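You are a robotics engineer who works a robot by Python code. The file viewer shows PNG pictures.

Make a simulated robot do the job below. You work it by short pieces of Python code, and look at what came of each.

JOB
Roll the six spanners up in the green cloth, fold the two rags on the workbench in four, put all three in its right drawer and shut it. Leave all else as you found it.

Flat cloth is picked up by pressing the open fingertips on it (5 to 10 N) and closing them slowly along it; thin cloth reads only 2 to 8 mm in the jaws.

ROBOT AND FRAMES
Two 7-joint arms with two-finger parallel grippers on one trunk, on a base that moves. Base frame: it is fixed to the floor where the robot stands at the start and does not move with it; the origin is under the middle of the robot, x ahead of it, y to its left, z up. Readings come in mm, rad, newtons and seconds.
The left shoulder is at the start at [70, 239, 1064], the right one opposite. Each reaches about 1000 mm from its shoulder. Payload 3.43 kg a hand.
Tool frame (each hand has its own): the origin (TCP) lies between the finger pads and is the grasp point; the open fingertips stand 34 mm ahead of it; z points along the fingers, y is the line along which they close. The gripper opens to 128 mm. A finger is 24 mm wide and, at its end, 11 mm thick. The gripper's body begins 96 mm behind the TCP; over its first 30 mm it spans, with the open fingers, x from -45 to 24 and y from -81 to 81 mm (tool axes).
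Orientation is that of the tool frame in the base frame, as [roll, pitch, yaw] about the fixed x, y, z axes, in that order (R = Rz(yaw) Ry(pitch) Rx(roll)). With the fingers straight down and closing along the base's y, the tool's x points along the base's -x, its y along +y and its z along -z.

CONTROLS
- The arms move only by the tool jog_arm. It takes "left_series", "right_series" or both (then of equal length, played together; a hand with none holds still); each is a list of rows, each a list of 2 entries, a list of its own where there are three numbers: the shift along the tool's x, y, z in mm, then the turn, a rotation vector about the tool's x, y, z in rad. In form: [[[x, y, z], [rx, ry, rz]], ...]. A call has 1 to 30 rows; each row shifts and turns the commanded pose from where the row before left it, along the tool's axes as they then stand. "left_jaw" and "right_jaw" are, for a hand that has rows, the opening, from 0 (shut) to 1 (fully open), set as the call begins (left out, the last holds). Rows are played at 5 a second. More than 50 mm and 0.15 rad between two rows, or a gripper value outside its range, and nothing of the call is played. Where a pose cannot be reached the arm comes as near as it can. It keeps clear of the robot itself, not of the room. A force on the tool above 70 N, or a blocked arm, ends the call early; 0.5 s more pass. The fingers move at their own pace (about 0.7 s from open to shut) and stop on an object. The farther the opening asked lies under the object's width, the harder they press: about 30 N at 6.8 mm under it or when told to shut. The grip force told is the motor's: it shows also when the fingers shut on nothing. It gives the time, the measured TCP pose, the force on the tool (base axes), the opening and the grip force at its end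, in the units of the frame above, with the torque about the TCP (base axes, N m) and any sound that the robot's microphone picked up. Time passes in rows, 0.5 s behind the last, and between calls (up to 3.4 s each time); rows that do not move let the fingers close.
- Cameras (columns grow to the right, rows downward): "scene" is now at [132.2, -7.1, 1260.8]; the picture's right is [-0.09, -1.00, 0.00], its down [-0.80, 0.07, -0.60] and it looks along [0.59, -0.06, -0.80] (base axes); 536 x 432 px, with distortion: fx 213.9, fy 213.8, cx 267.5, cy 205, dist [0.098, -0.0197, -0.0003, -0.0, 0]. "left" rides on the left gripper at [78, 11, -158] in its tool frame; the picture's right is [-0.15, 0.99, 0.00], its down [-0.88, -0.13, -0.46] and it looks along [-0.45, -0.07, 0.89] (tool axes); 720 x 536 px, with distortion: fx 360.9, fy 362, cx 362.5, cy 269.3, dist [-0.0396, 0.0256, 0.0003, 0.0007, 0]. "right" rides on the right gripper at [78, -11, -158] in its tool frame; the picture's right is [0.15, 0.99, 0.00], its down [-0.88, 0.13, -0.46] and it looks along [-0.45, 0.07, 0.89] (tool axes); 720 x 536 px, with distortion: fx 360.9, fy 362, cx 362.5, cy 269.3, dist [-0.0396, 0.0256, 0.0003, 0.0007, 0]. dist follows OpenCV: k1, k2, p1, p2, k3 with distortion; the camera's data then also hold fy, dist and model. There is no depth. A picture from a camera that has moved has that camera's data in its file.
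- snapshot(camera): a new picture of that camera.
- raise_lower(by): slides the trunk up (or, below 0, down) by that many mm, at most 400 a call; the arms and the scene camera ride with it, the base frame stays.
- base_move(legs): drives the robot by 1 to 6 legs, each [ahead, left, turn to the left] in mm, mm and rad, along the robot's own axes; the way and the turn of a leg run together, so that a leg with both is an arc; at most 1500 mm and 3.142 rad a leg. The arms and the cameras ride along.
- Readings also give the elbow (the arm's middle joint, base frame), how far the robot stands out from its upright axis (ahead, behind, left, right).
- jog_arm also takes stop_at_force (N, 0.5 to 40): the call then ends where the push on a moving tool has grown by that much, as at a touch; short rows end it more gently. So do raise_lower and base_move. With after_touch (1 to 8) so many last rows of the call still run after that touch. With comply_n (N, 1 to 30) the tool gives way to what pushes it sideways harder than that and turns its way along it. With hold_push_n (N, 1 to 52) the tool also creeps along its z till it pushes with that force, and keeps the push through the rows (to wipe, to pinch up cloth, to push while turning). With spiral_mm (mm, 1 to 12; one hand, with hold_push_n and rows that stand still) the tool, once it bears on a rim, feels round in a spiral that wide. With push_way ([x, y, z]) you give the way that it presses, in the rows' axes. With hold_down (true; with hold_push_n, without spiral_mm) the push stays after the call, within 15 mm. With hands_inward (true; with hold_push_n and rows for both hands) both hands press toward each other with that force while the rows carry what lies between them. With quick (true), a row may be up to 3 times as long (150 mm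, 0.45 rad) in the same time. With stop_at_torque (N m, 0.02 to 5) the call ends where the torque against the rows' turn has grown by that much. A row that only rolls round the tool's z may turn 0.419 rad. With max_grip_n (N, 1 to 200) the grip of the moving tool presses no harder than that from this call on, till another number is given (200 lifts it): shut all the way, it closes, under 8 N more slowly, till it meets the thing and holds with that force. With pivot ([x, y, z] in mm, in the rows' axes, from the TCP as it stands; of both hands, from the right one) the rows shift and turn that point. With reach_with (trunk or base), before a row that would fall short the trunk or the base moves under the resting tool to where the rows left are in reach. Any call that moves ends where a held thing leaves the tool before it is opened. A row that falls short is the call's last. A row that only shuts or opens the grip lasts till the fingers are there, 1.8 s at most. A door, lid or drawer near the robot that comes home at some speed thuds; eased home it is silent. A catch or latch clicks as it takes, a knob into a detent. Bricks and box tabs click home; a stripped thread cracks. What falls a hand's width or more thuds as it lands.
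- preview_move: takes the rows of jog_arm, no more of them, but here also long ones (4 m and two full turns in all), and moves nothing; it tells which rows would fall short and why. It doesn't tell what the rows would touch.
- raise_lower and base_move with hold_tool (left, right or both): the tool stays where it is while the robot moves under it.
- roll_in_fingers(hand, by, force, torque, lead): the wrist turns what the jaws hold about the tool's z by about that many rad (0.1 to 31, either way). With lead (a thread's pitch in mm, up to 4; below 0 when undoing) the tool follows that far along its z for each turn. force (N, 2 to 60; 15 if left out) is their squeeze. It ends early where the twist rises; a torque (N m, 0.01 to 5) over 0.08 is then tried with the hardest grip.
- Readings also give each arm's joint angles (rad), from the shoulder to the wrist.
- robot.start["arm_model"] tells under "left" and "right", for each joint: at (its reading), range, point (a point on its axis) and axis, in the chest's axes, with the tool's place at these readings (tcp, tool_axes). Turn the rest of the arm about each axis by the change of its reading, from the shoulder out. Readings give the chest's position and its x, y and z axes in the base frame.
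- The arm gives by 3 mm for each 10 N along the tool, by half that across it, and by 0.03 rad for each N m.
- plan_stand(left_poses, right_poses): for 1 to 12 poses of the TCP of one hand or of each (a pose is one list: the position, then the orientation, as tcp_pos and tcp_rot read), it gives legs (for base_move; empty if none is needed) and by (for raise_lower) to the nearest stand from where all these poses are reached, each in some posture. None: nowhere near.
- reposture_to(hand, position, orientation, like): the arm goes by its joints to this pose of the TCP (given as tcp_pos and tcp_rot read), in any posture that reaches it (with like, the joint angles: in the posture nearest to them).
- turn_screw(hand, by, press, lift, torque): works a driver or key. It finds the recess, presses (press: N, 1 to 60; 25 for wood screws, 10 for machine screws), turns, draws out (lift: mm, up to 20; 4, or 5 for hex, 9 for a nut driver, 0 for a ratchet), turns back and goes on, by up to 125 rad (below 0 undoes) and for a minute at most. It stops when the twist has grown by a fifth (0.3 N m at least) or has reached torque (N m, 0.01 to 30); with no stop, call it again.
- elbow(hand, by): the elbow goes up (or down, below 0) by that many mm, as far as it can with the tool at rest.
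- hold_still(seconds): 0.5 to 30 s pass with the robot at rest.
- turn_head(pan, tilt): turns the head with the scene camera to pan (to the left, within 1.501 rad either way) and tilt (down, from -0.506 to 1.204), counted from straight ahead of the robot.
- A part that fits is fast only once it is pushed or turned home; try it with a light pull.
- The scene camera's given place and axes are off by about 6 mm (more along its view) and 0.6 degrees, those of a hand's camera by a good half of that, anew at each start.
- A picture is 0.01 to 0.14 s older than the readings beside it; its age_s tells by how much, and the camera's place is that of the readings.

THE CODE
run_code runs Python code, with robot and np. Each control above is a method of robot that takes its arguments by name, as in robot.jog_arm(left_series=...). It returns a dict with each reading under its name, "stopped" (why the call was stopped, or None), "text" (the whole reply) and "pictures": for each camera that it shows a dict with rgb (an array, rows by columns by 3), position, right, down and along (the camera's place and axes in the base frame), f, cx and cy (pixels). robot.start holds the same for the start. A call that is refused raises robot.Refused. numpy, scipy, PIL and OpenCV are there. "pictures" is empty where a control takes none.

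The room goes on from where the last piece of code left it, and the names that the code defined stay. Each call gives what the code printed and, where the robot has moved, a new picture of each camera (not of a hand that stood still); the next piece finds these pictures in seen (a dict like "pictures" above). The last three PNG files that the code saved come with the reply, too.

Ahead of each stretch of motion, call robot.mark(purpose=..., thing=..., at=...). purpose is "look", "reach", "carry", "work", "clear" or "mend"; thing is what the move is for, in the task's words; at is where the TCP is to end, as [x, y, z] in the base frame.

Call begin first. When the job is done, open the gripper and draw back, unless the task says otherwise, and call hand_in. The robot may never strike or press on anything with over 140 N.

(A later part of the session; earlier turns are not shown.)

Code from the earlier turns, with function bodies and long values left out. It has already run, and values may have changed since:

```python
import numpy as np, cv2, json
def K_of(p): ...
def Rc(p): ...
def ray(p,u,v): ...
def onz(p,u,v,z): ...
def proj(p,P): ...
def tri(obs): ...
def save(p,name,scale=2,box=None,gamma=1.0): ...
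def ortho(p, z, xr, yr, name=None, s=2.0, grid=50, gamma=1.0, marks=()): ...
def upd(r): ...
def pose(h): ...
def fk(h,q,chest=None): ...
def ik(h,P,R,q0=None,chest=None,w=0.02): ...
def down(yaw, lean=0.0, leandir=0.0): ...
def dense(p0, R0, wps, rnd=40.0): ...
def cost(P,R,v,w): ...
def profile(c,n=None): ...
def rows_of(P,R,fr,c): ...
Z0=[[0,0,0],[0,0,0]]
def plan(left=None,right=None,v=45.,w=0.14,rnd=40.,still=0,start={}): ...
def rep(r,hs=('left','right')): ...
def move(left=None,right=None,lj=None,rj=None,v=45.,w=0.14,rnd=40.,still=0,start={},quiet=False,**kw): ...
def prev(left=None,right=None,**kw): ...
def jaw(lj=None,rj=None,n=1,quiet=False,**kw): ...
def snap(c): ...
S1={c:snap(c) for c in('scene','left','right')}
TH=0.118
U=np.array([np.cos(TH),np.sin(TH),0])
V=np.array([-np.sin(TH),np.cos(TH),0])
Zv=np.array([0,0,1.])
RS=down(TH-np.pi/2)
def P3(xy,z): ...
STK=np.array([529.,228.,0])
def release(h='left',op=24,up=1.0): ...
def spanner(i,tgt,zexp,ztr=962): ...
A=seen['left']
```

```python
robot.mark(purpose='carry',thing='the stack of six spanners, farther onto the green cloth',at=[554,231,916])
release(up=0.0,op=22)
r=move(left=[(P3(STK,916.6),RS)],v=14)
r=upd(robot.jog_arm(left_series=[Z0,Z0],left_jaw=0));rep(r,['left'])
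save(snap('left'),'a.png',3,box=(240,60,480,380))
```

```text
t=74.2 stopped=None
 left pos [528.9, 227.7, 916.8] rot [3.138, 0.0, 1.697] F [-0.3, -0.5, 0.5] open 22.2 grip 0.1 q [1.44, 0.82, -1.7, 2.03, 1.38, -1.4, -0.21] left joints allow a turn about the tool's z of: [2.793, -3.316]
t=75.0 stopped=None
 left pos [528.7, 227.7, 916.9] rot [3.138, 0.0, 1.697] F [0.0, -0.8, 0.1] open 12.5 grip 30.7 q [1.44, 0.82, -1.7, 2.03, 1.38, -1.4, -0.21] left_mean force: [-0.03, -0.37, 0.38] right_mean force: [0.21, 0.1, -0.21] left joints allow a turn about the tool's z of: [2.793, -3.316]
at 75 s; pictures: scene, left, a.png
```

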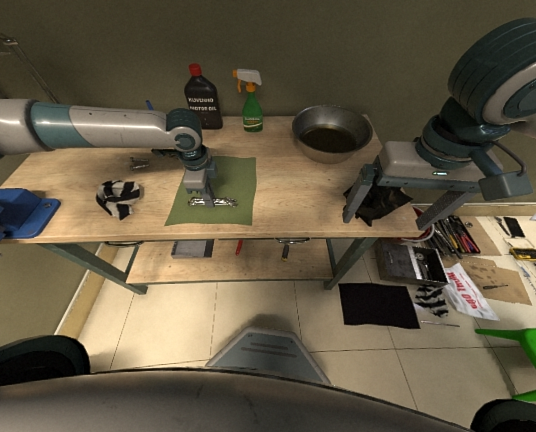

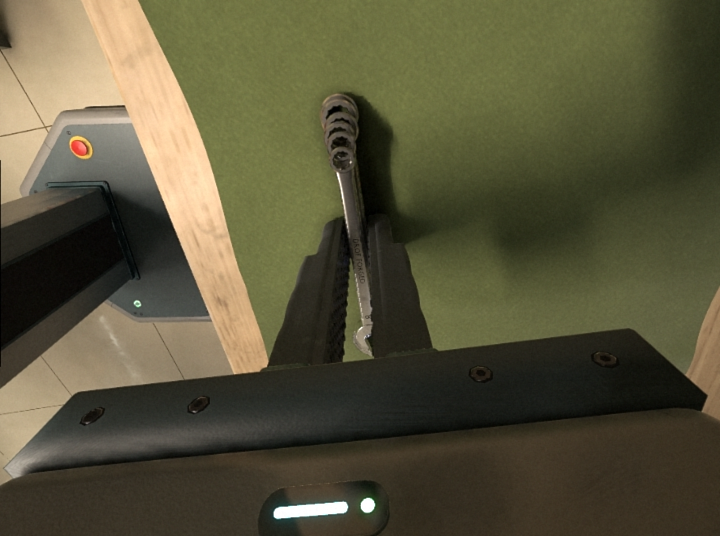

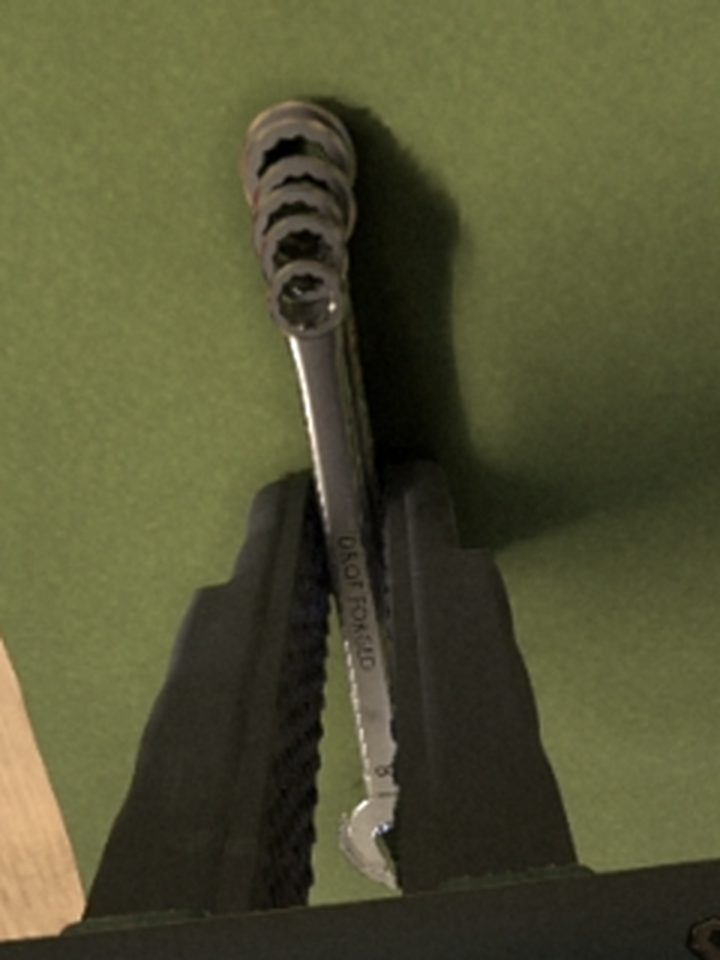

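```python
STK2=STK+25*U
r=move(left=[(P3(STK,923),RS),(P3(STK2,923),RS),(P3(STK2,919),RS)],v=7,rnd=3)
r=move(left=[(P3(STK2,914),RS)],v=2,stop_at_force=4)
robot.mark(purpose='clear',thing='the stack of spanners',at=[554,231,975])
release(up=0.3,op=30)
def tcp(contact,R,off=(0,0,34)): return np.array(contact,float)-R.apply(off)
RF=down(TH,-0.4,TH)
cL=np.array([452.,323,881]);cR=np.array([474.,110,881])
pl=tcp(cL,RF,(12,0,34));pr=tcp(cR,RF,(12,0,34));print(pl,pr)
robot.mark(purpose='reach',thing='the near corners of the green cloth',at=pl.tolist())
p,_=pose('left')
r=move(left=[(P3(p,965),RS),(P3(p,985),RS),(pl+[0,0,55],RF),(pl+[0,0,18],RF)],right=[(pr+[-10,-30,80],RF),(pr+[0,0,18],RF)],lj=28,rj=28)
ortho(snap('left'),881,(380,640),(180,420),'a.png',s=3,grid=20)
ortho(snap('right'),881,(380,640),(20,260),'b.png',s=3,grid=20)
```

```text
t=76.8 stopped=None
 left pos [554.1, 230.9, 918.7] rot [3.14, 0.0, 1.688] F [-0.1, -0.2, -1.7] open 12.5 grip 30.2 q [1.44, 0.8, -1.69, 1.95, 1.4, -1.41, -0.29] left joints allow a turn about the tool's z of: [2.618, -3.316]
t=78.5 stopped=stopped in row 5 (left hand): the force on the tool changed by as much as was asked; the commanded pose now lies on the row's line, as far along as the tool got
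 left pos [554.1, 231.0, 917.0] rot [3.14, 0.0, 1.688] F [-0.8, 0.0, 1.5] open 12.5 grip 29.8 q [1.44, 0.8, -1.69, 1.94, 1.4, -1.4, -0.29] left joints allow a turn about the tool's z of: [2.618, -3.316] stopped in row 5 (left hand): the force on the tool changed by as much as was asked; the commanded pose now lies on the row's line, as far along as the tool got
[449.83 322.74 916.99] [471.83 109.74 916.99]
t=83.4 stopped=None
 left pos [449.7, 324.4, 934.9] rot [-3.138, 0.4, -3.023] F [0.4, 0.3, 0.7] open 29.5 grip 0.0 q [1.24, 1.21, -1.61, 2.51, 0.82, -1.42, 1.49]
 right pos [470.7, 110.1, 936.0] rot [-3.14, 0.4, -3.026] F [-1.0, 0.4, -0.1] open 27.7 grip 0.1 q [1.4, 0.03, -1.72, 2.02, -2.18, 1.65, -1.24] left joints allow a turn about the tool's z of: [4.712, -1.571] right joints allow a turn about the tool's z of: [4.538, -2.094]
at 83 s; pictures: scene, right, left, a.png, b.png
```

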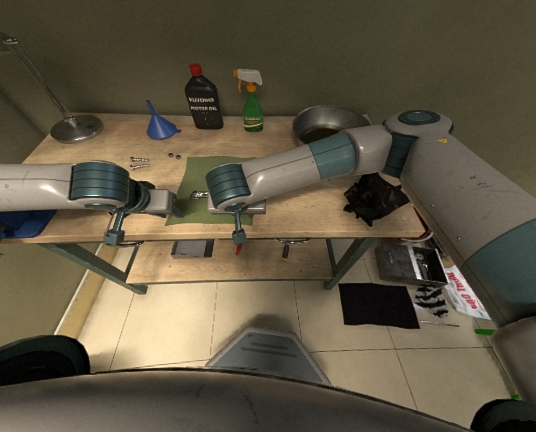

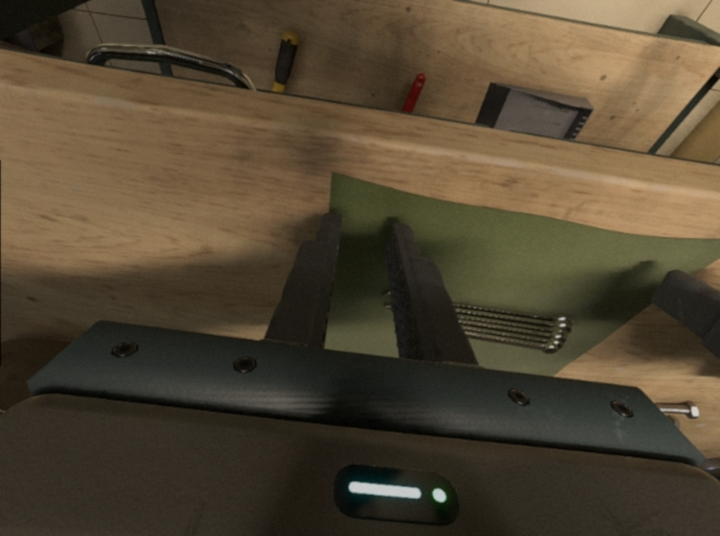

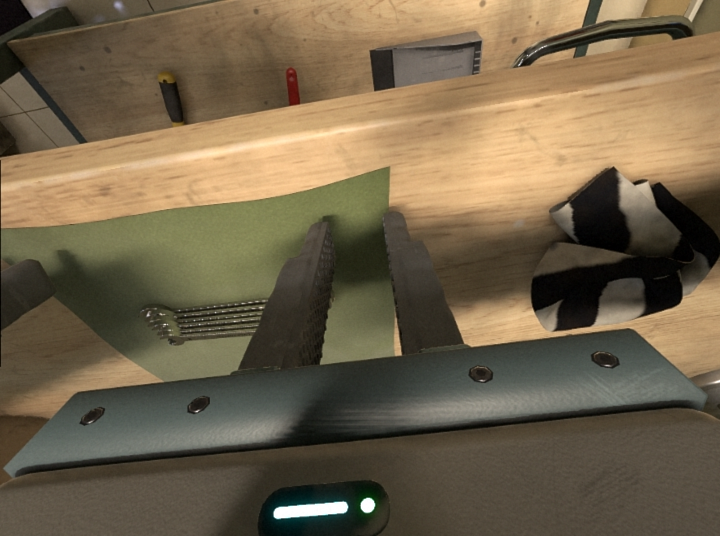

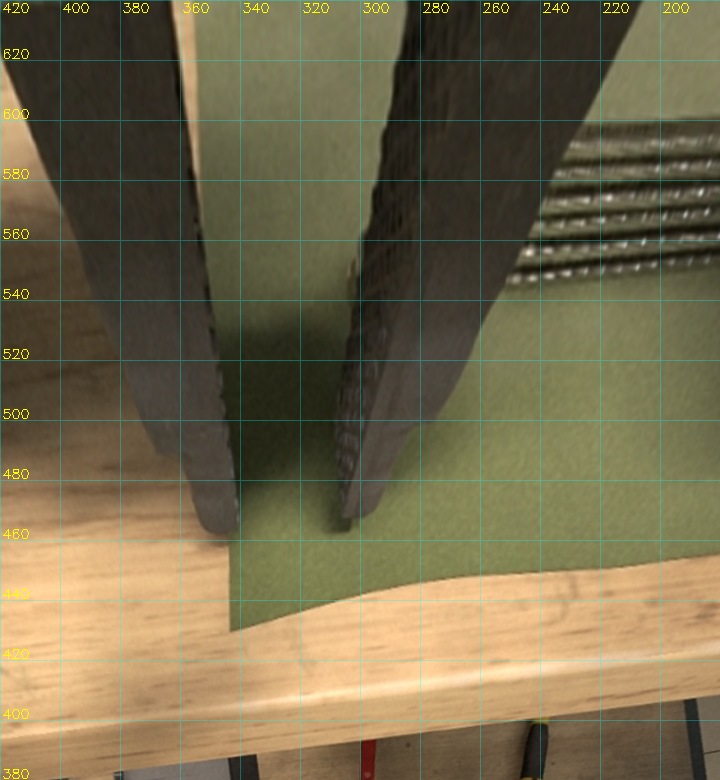

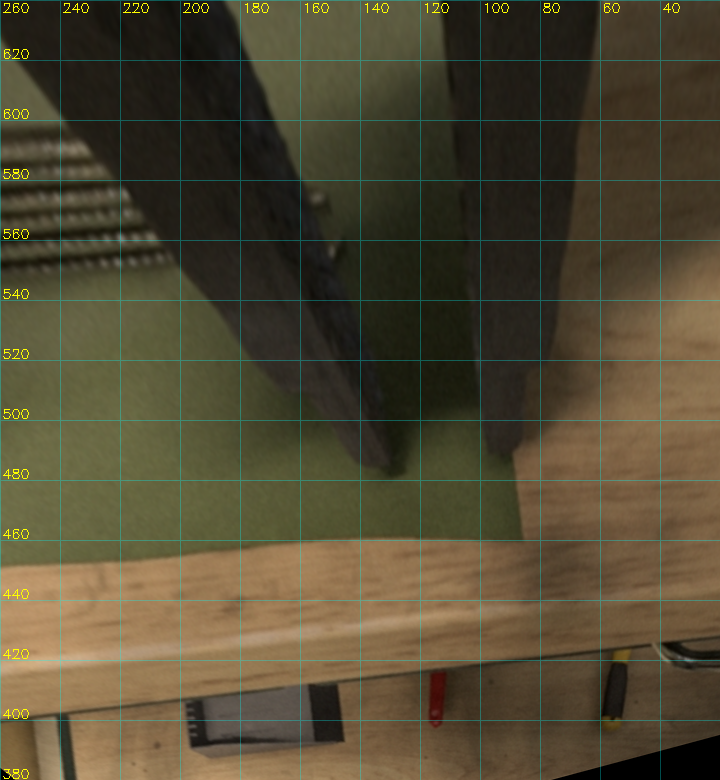

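```python
pl=pl+[-2,-3,0];pr=pr+[-1,3,0]
r=move(left=[(pl+[0,0,1.5],RF)],right=[(pr+[0,0,1.5],RF)],v=8)
r=upd(robot.jog_arm(left_series=[Z0]*6,right_series=[Z0]*6,hold_push_n=7));rep(r)
robot.mark(purpose='work',thing='pinch the near corners of the green cloth',at=pl.tolist())
r=upd(robot.jog_arm(left_series=[Z0]*7,right_series=[Z0]*7,hold_push_n=7,left_jaw=0,right_jaw=0,max_grip_n=7));rep(r)
```

```text
t=85.4 stopped=None
 left pos [448.2, 318.5, 918.3] rot [-3.138, 0.4, -3.025] F [0.1, 0.8, 0.8] open 29.5 grip 0.0 q [1.2, 1.18, -1.62, 2.5, 0.76, -1.42, 1.52]
 right pos [470.7, 112.2, 918.1] rot [-3.14, 0.398, -3.018] F [-1.2, 1.3, -0.5] open 27.7 grip 0.0 q [1.37, 0.02, -1.74, 2.0, -2.21, 1.62, -1.25] left joints allow a turn about the tool's z of: [4.887, -1.571] right joints allow a turn about the tool's z of: [4.538, -2.094]
t=87.0 stopped=None
 left pos [448.7, 318.1, 917.0] rot [-3.138, 0.401, -3.025] F [0.1, -0.1, 6.5] open 26.8 grip 1.2 q [1.2, 1.18, -1.62, 2.49, 0.76, -1.41, 1.51]
 right pos [471.8, 112.3, 917.2] rot [-3.14, 0.398, -3.018] F [-3.2, 1.3, 7.6] open 27.7 grip 0.0 q [1.37, 0.02, -1.75, 2.0, -2.21, 1.62, -1.26] left_mean force: [-0.3, 0.86, 5.94] right_mean force: [-2.14, 1.41, 5.16] left joints allow a turn about the tool's z of: [4.887, -1.571] right joints allow a turn about the tool's z of: [4.712, -2.094]
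t=93.3 stopped=None
 left pos [449.9, 317.1, 917.0] rot [-3.135, 0.401, -3.028] F [0.8, -1.6, 7.0] open 3.5 grip 5.1 q [1.19, 1.18, -1.61, 2.49, 0.76, -1.41, 1.5]
 right pos [472.4, 113.1, 917.3] rot [-3.142, 0.405, -3.021] F [-0.7, 3.4, 8.1] open 0.0 grip 2.0 q [1.37, 0.02, -1.75, 2.0, -2.22, 1.62, -1.25] left_mean force: [0.67, -1.58, 7.62] right_mean force: [-0.53, 3.36, 7.63] left joints allow a turn about the tool's z of: [4.887, -1.571] right joints allow a turn about the tool's z of: [4.712, -2.094]
at 93 s; pictures: scene, right, left
```

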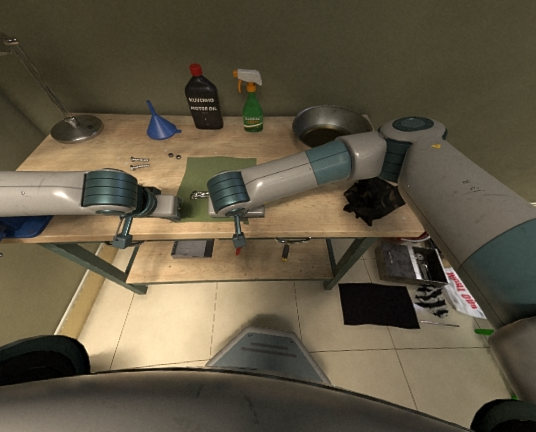

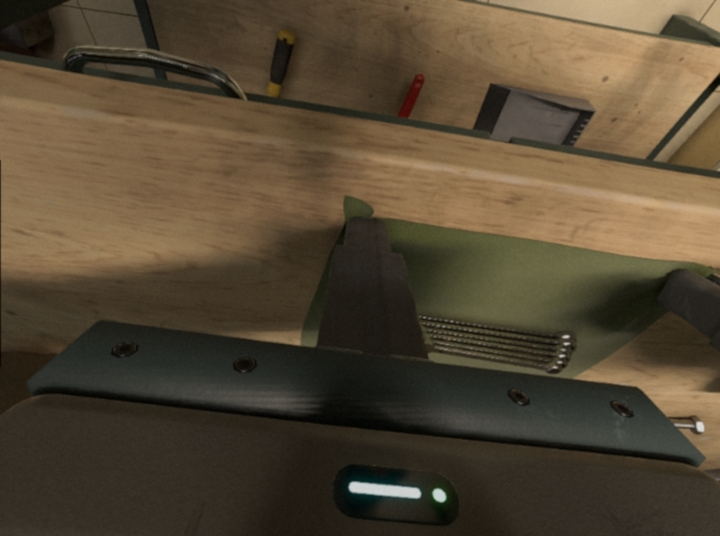

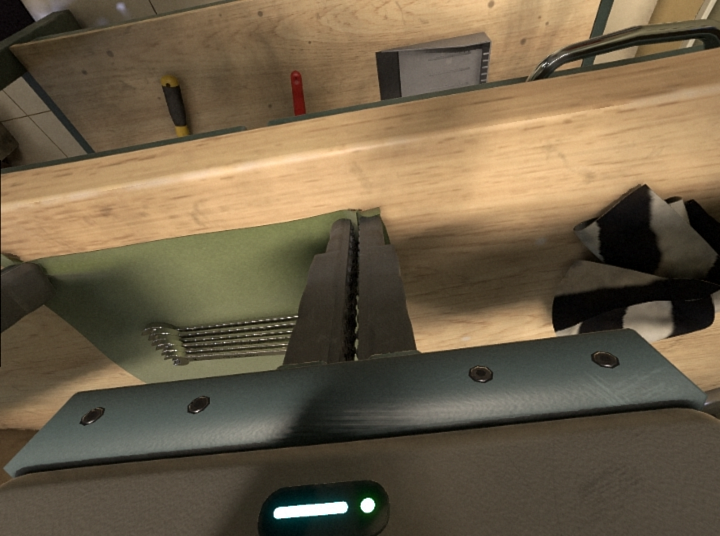

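```python
save(seen['left'],'a.png',6,box=(280,170,440,330),gamma=0.7)
save(seen['right'],'b.png',6,box=(280,170,440,330),gamma=0.7)
print(r['text'])
```

```text
time_s: 93.3
left_tcp_pos: [449.9, 317.1, 917.0]
left_tcp_rot: [-3.135, 0.401, -3.028]
left_wrist_force: [0.8, -1.6, 7.0]
left_mean force: [0.67, -1.58, 7.62]
left_torque: [-0.35, 0.1, -0.11]
left_opening: 3.5
left_grip_force: 5.1
left_joint angles: [1.192, 1.182, -1.613, 2.489, 0.763, -1.407, 1.504]
left_elbow: [248.0, 623.0, 1189.0]
right_tcp_pos: [472.4, 113.1, 917.3]
right_tcp_rot: [-3.142, 0.405, -3.021]
right_wrist_force: [-0.7, 3.4, 8.1]
right_mean force: [-0.53, 3.36, 7.63]
right_torque: [-0.13, -0.24, -0.12]
right_opening: 0.0
right_grip_force: 2.0
right_joint angles: [1.372, 0.023, -1.749, 1.998, -2.215, 1.618, -1.25]
right_elbow: [489.0, -217.0, 1171.0]
left joints allow a turn about the tool's z of: [4.887, -1.571]
right joints allow a turn about the tool's z of: [4.712, -2.094]
trunk travel left (down, up): [-742.0, 198.0]
robot x, y, heading: [-0.1, -2.2, 0.004]
stands out: [570.0, 300.0, 690.0, 300.0]
chest position: [3.1, 1.7, 1261.2]
chest axes: [[1.0, 0.0001, -0.0024], [-0.0001, 1.0, -0.0013], [0.0024, 0.0013, 1.0]]
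head pan, tilt: [0.101, 0.948]
at 93 s; pictures: a.png, b.png
```

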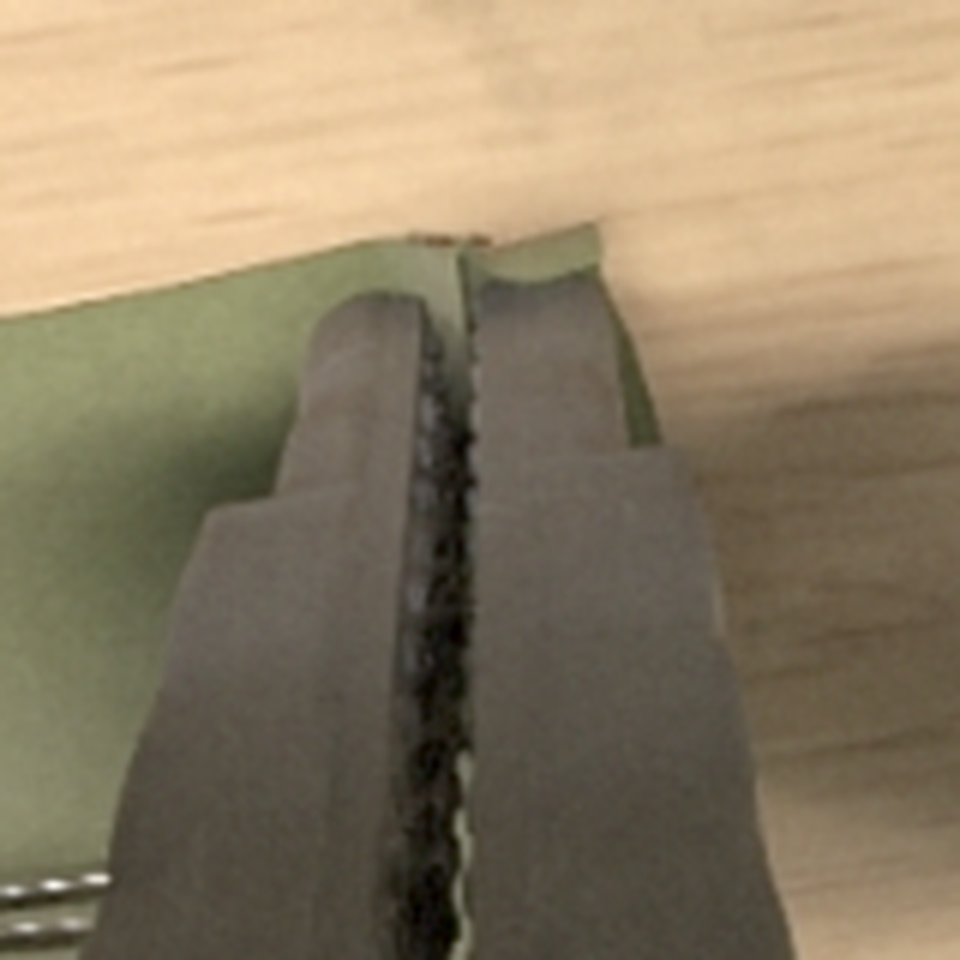

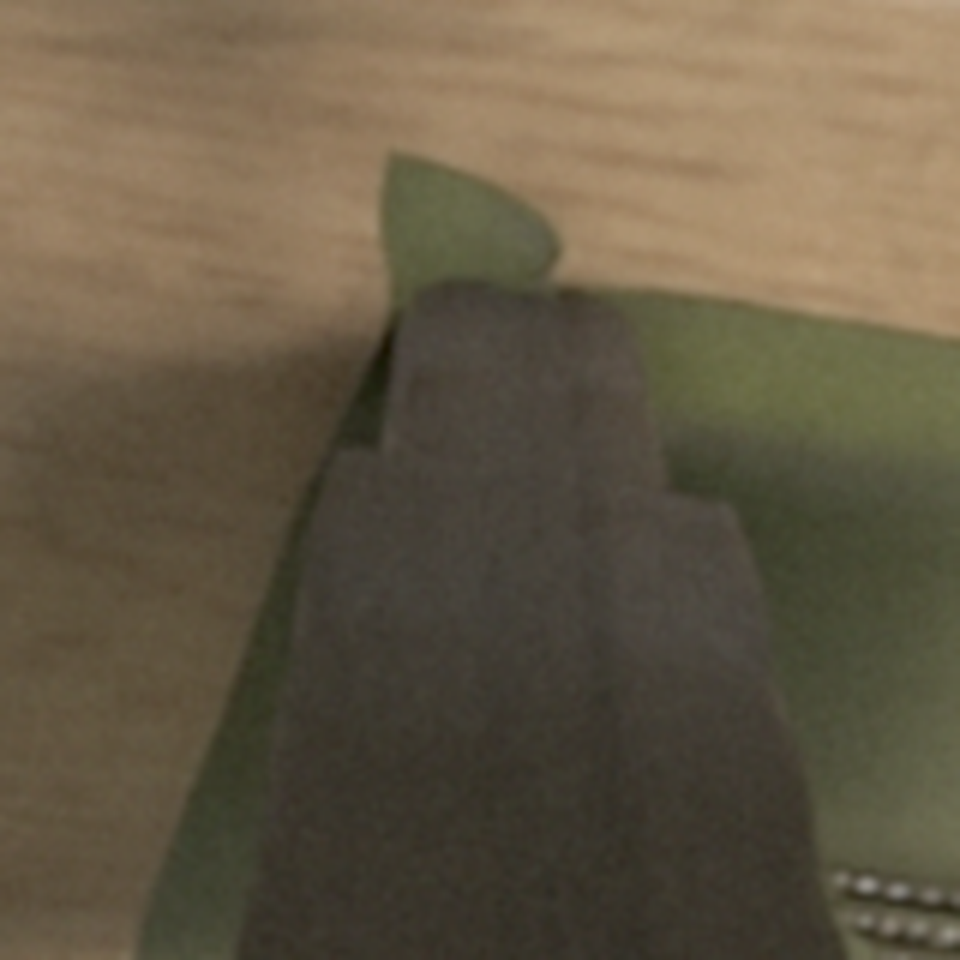

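```python
robot.mark(purpose='work',thing='lift the near edge of the green cloth',at=[452,315,932])
pl1,_=pose('left');pr1,_=pose('right')
r=move(left=[(pl1+[2,-1,17],RF)],right=[(pr1+[2,1,17],RF)],v=8,max_grip_n=25,lj=0,rj=0)
save(snap('left'),'a.png',3,box=(200,130,520,400),gamma=0.7)
save(snap('right'),'b.png',3,box=(200,130,520,400),gamma=0.7)
```

```text
t=94.5 stopped=stopped in row 4 (right hand): the held thing left the tool; the commanded pose is now the measured one
 left pos [451.4, 318.0, 929.7] rot [3.135, 0.4, -3.018] F [1.1, 0.9, -0.1] open 1.8 grip 30.1 q [1.22, 1.18, -1.59, 2.5, 0.8, -1.45, 1.52]
 right pos [474.5, 113.0, 930.2] rot [-3.138, 0.4, -3.021] F [-1.2, 1.1, -0.9] open 0.0 grip 1.1 q [1.39, 0.02, -1.73, 2.0, -2.18, 1.63, -1.25] left joints allow a turn about the tool's z of: [4.887, -1.571] right joints allow a turn about the tool's z of: [4.538, -2.094] stopped in row 4 (right hand): the held thing left the tool; the commanded pose is now the measured one
at 94 s; pictures: scene, right, left, a.png, b.png
```

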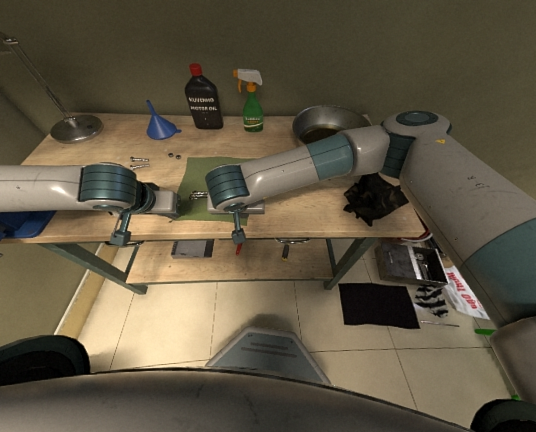

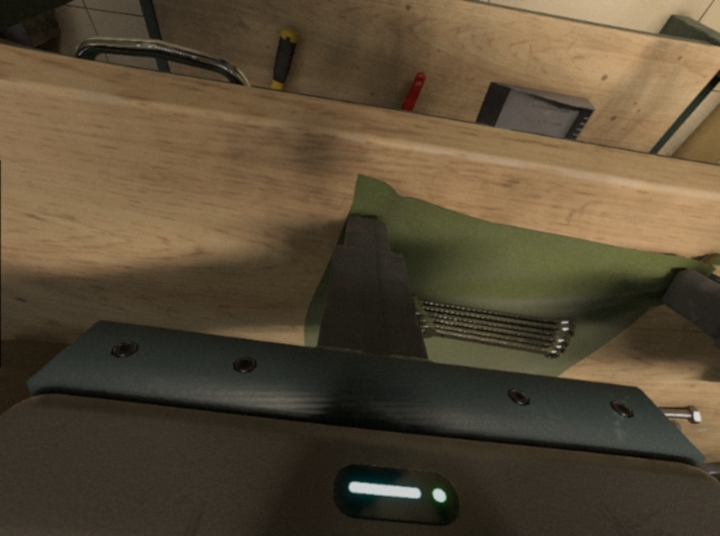

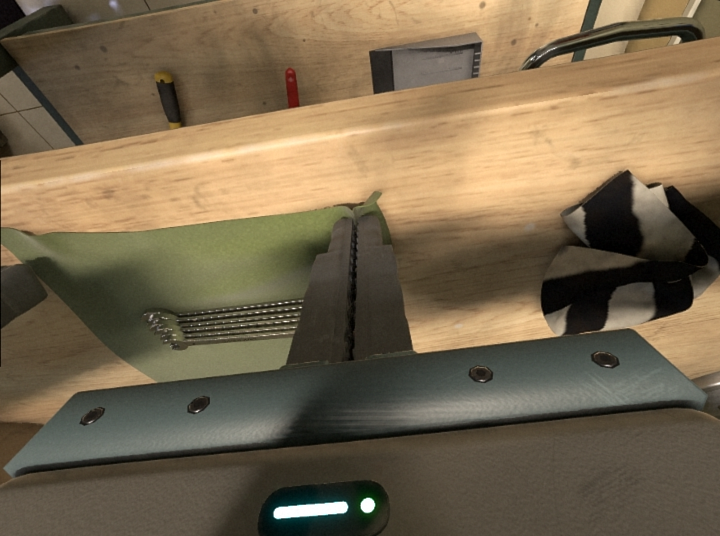

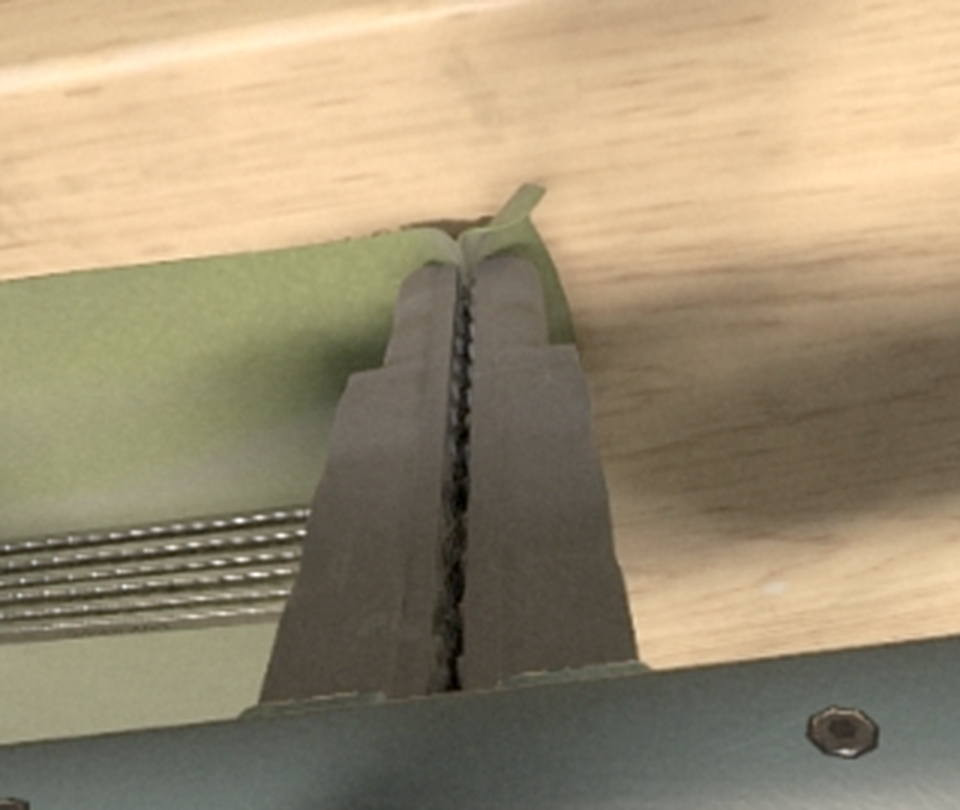

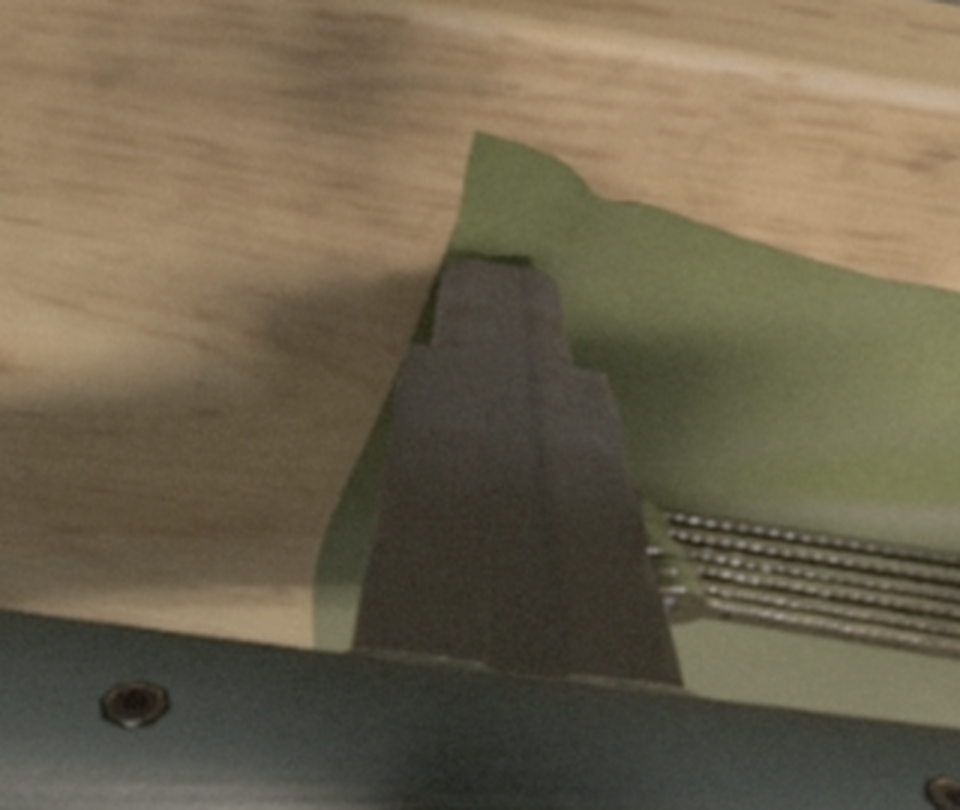

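```python
ortho(seen['right'],882,(420,600),(60,240),'a.png',s=5,grid=20,gamma=0.7)
ortho(seen['left'],882,(420,600),(60,380),'b.png',s=4,grid=20,gamma=0.8)
```

```text
at 94 s; pictures: a.png, b.png
```

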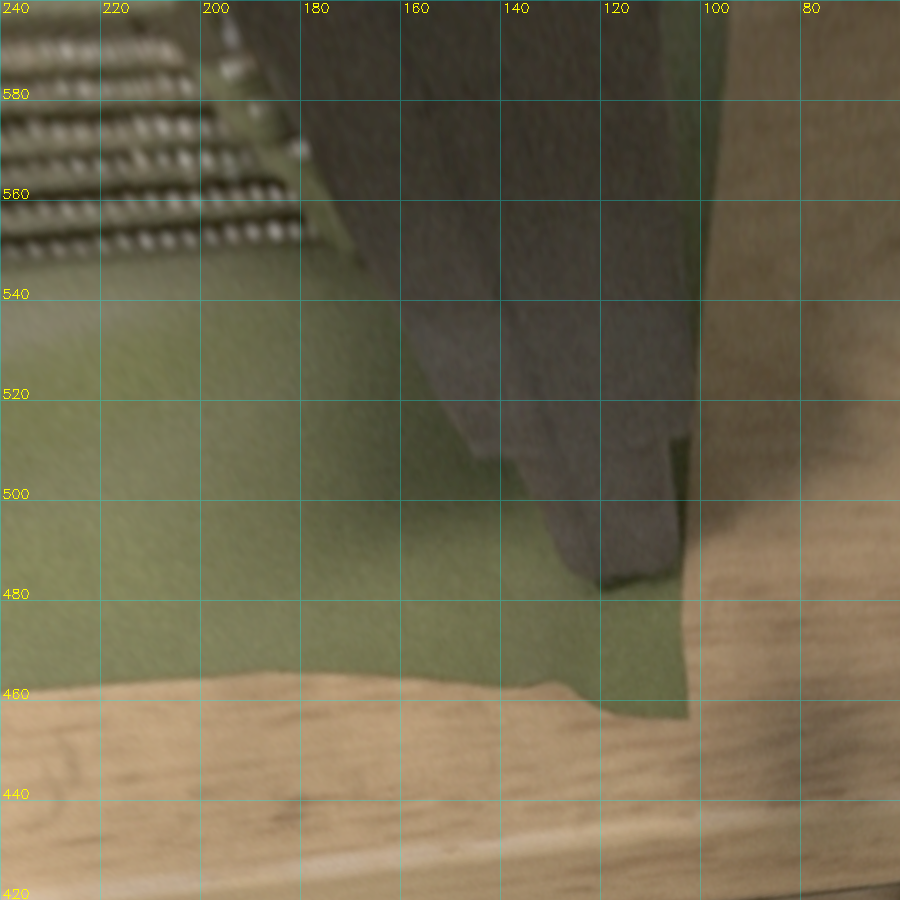

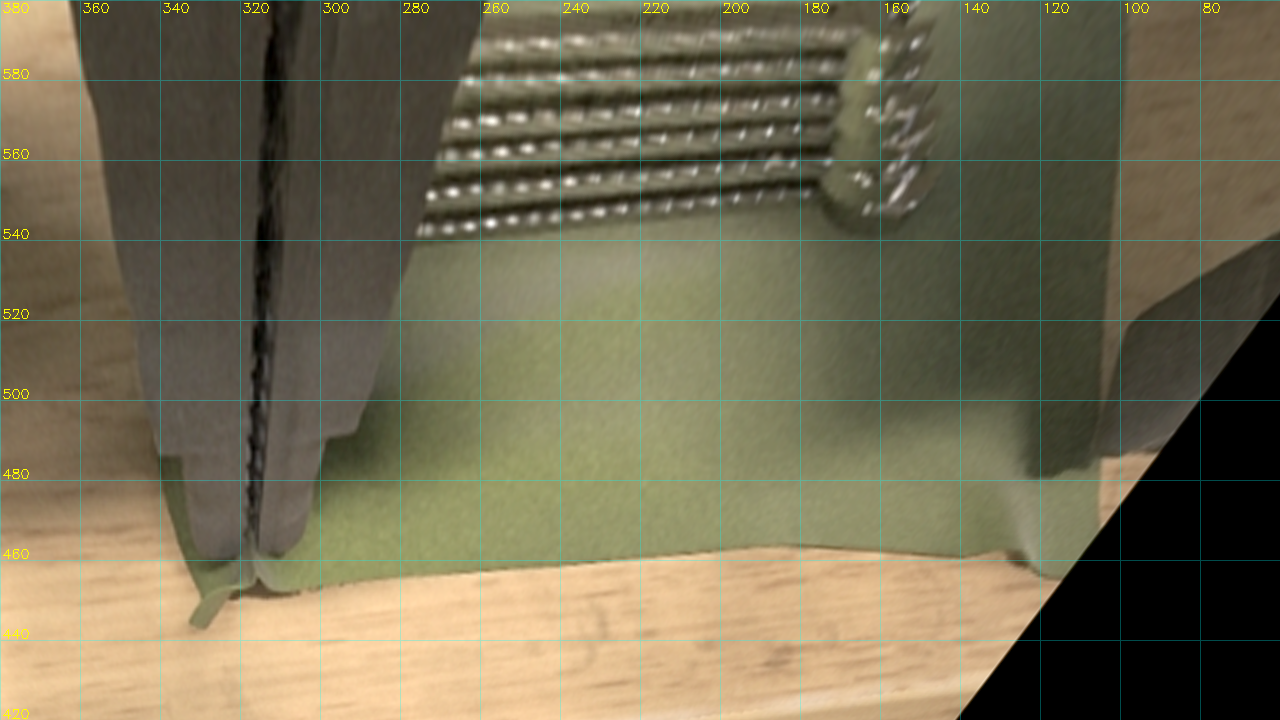

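```python
RV=down(TH)
robot.mark(purpose='mend',thing='the near right corner of the green cloth',at=[473,126,915])
pl1,_=pose('left')
r=move(left=[(pl1+[3,-13,0],RF)],right=[([473,122,932],RV),([473,126,918],RV)],rj=32,v=8,w=0.1)
r=upd(robot.jog_arm(right_series=[Z0]*5,hold_push_n=7));rep(r,['right'])
r=upd(robot.jog_arm(right_series=[Z0]*3,hold_push_n=7,right_jaw=0,max_grip_n=7));rep(r,['right'])
save(snap('right'),'b.png',3,box=(200,130,520,400),gamma=0.7)
```

```text
t=96.5 stopped=None
 left pos [454.3, 305.0, 929.8] rot [-3.14, 0.4, -3.023] F [0.5, 1.0, 0.0] open 1.8 grip 30.3 q [1.22, 1.14, -1.59, 2.5, 0.8, -1.47, 1.54]
 right pos [472.3, 126.1, 918.6] rot [3.141, 0.002, -3.023] F [0.4, 0.3, 0.6] open 31.9 grip 0.1 q [1.35, 0.02, -1.61, 1.74, -1.8, 1.56, -1.54] left joints allow a turn about the tool's z of: [4.887, -1.571] right joints allow a turn about the tool's z of: [4.712, -1.396]
t=97.7 stopped=None
 right pos [472.3, 125.8, 915.4] rot [3.142, 0.003, -3.021] F [0.2, 0.0, 8.3] open 31.9 grip 0.4 q [1.35, 0.02, -1.62, 1.73, -1.81, 1.56, -1.54] left_mean force: [0.71, 1.23, 0.25] right_mean force: [0.31, 0.2, 5.05] right joints allow a turn about the tool's z of: [4.712, -1.396]
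t=100.3 stopped=None
 right pos [472.9, 125.7, 915.5] rot [3.142, 0.002, -3.021] F [0.3, 0.1, 7.3] open 7.3 grip 5.4 q [1.35, 0.02, -1.62, 1.73, -1.8, 1.56, -1.54] left_mean force: [0.74, 1.23, 0.27] right_mean force: [0.19, -0.07, 7.04] right joints allow a turn about the tool's z of: [4.712, -1.396]
at 100 s; pictures: scene, right, left, b.png
```

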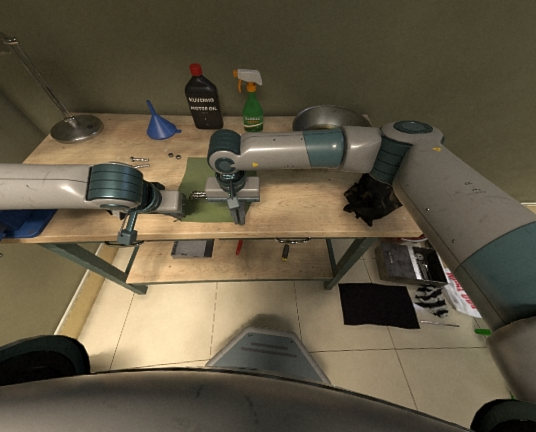

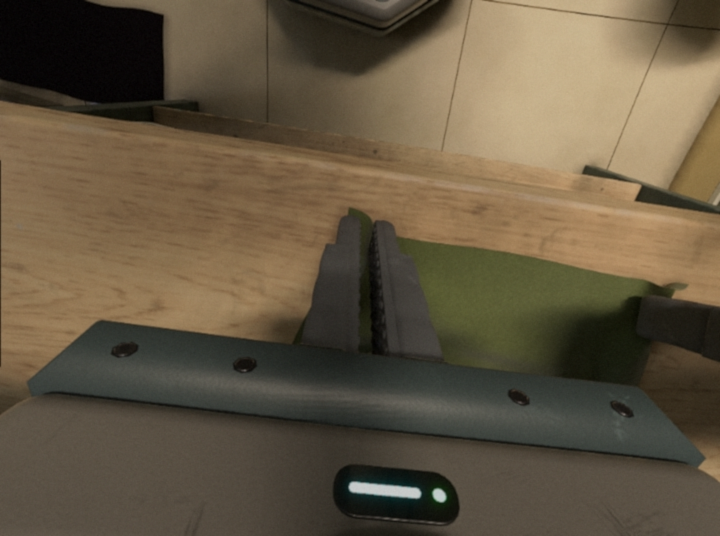

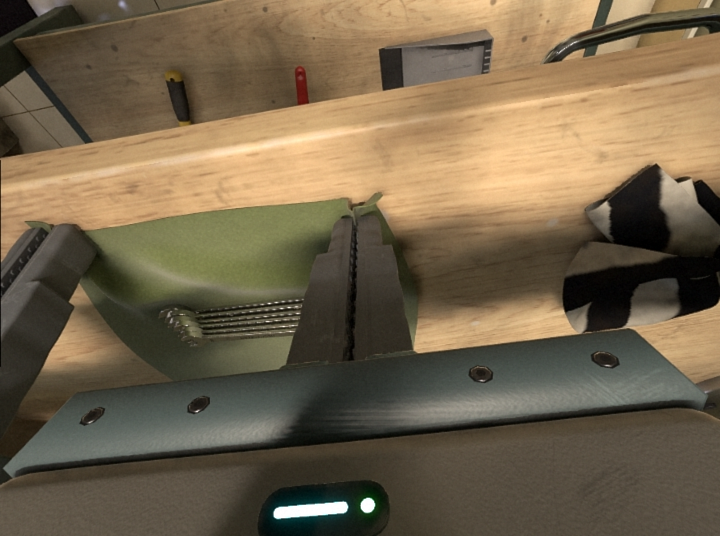

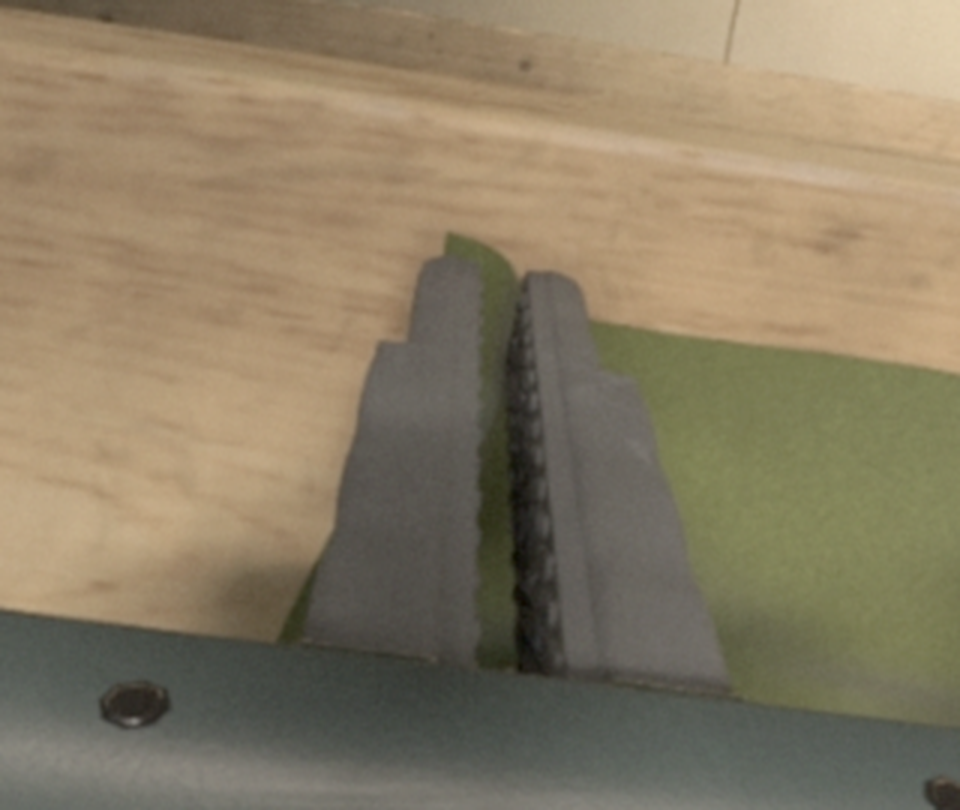

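```python
O=np.array([STK2[0],STK2[1],881.])
def B(u,v,h): return O+u*U+v*V+h*Zv
def wp(u,v,h,lean,off=(0,0,34)):
    R=down(TH,lean,TH);return (tcp(B(u,v,h),R,off),R)
robot.mark(purpose='work',thing='fold the flap of the green cloth over the spanners',at=wp(-5,85,66,0.1)[0].tolist())
r=upd(robot.jog_arm(right_series=[[[0,0,-2],[0,0,0]],Z0],right_jaw=0,max_grip_n=25));rep(r,['right'])
Lw=[wp(-72,86,35,-0.3,(8,0,34)),wp(-40,87,62,-0.1,(8,0,34)),wp(-5,87,66,0.1,(8,0,34))]
Rw=[wp(-74,-94,35,0.0),wp(-42,-94,62,0.05),wp(-7,-94,66,0.12)]
r=move(left=Lw,right=Rw,v=14,w=0.08,rnd=15)
```

```text
t=100.9 stopped=None
 right pos [473.5, 125.7, 916.4] rot [-3.14, 0.002, -3.021] F [0.7, -0.3, 3.4] open 1.8 grip 29.9 q [1.35, 0.02, -1.61, 1.73, -1.8, 1.56, -1.54] right joints allow a turn about the tool's z of: [4.712, -1.396]
t=103.6 stopped=None
 left pos [549.3, 318.4, 980.2] rot [3.138, -0.098, -3.025] F [-0.5, -0.8, -0.3] open 1.8 grip 29.7 q [1.44, 0.96, -1.5, 1.9, 1.56, -1.61, 1.06]
 right pos [561.1, 136.8, 979.4] rot [-3.14, -0.122, -3.028] F [-0.1, 0.4, -0.5] open 1.8 grip 30.2 q [1.44, -0.04, -1.51, 1.36, -1.6, 1.64, -1.86] left joints allow a turn about the tool's z of: [4.014, -1.92] right joints allow a turn about the tool's z of: [4.887, -1.047]
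at 104 s; pictures: scene, right, left
```

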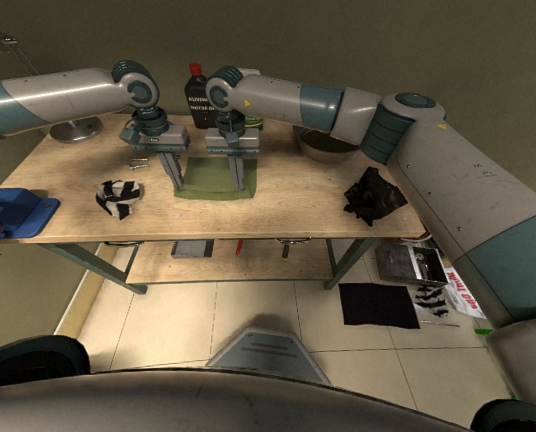

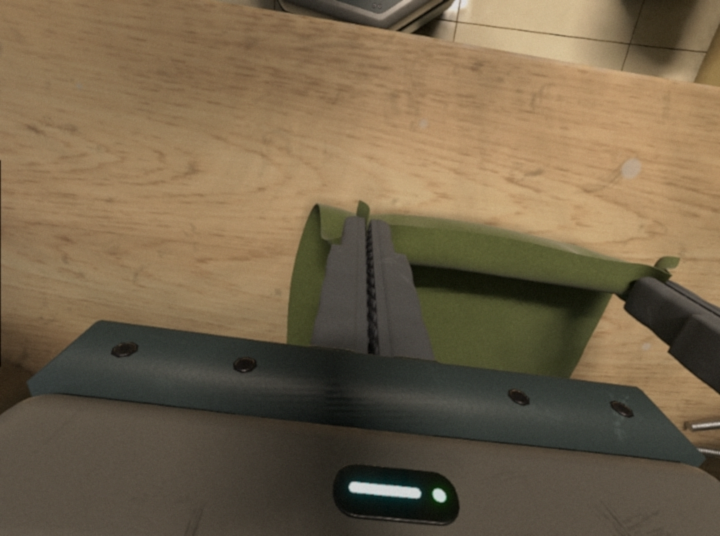

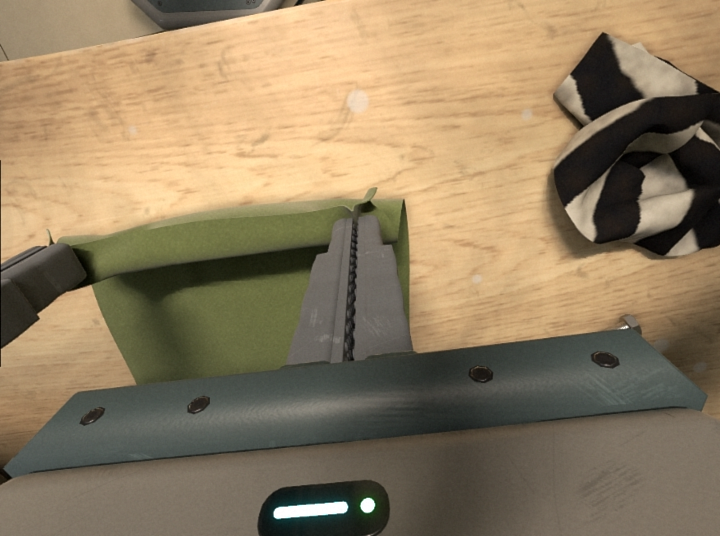

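```python
robot.mark(purpose='work',thing='lay the flap down in front of the spanners',at=wp(28,87,20,0.6)[0].tolist())
Lw=[wp(18,88,50,0.4,(8,0,34)),wp(30,88,22,0.6,(8,0,34))]
Rw=[wp(16,-94,48,0.25),wp(27,-94,20,0.33)]
r=move(left=Lw,right=Rw,v=12,w=0.08,rnd=15)
save(snap('left'),'a.png',2,box=(0,100,520,400),gamma=0.8)
save(snap('right'),'b.png',2,box=(200,100,720,400),gamma=0.7)
```

```text
t=106.0 stopped=None
 left pos [598.9, 324.6, 926.7] rot [3.138, -0.6, -3.021] F [-1.1, -1.4, 0.3] open 1.8 grip 29.9 q [1.4, 0.65, -1.63, 1.16, 1.86, -1.85, 0.65]
 right pos [602.8, 142.8, 933.3] rot [-3.142, -0.325, -3.023] F [0.3, -0.2, 1.3] open 1.8 grip 30.3 q [1.38, -0.19, -1.52, 0.86, -1.52, 1.71, -2.2] left joints allow a turn about the tool's z of: [3.665, -2.443] right joints allow a turn about the tool's z of: [5.236, -0.698]
at 106 s; pictures: scene, right, left, a.png, b.png
```

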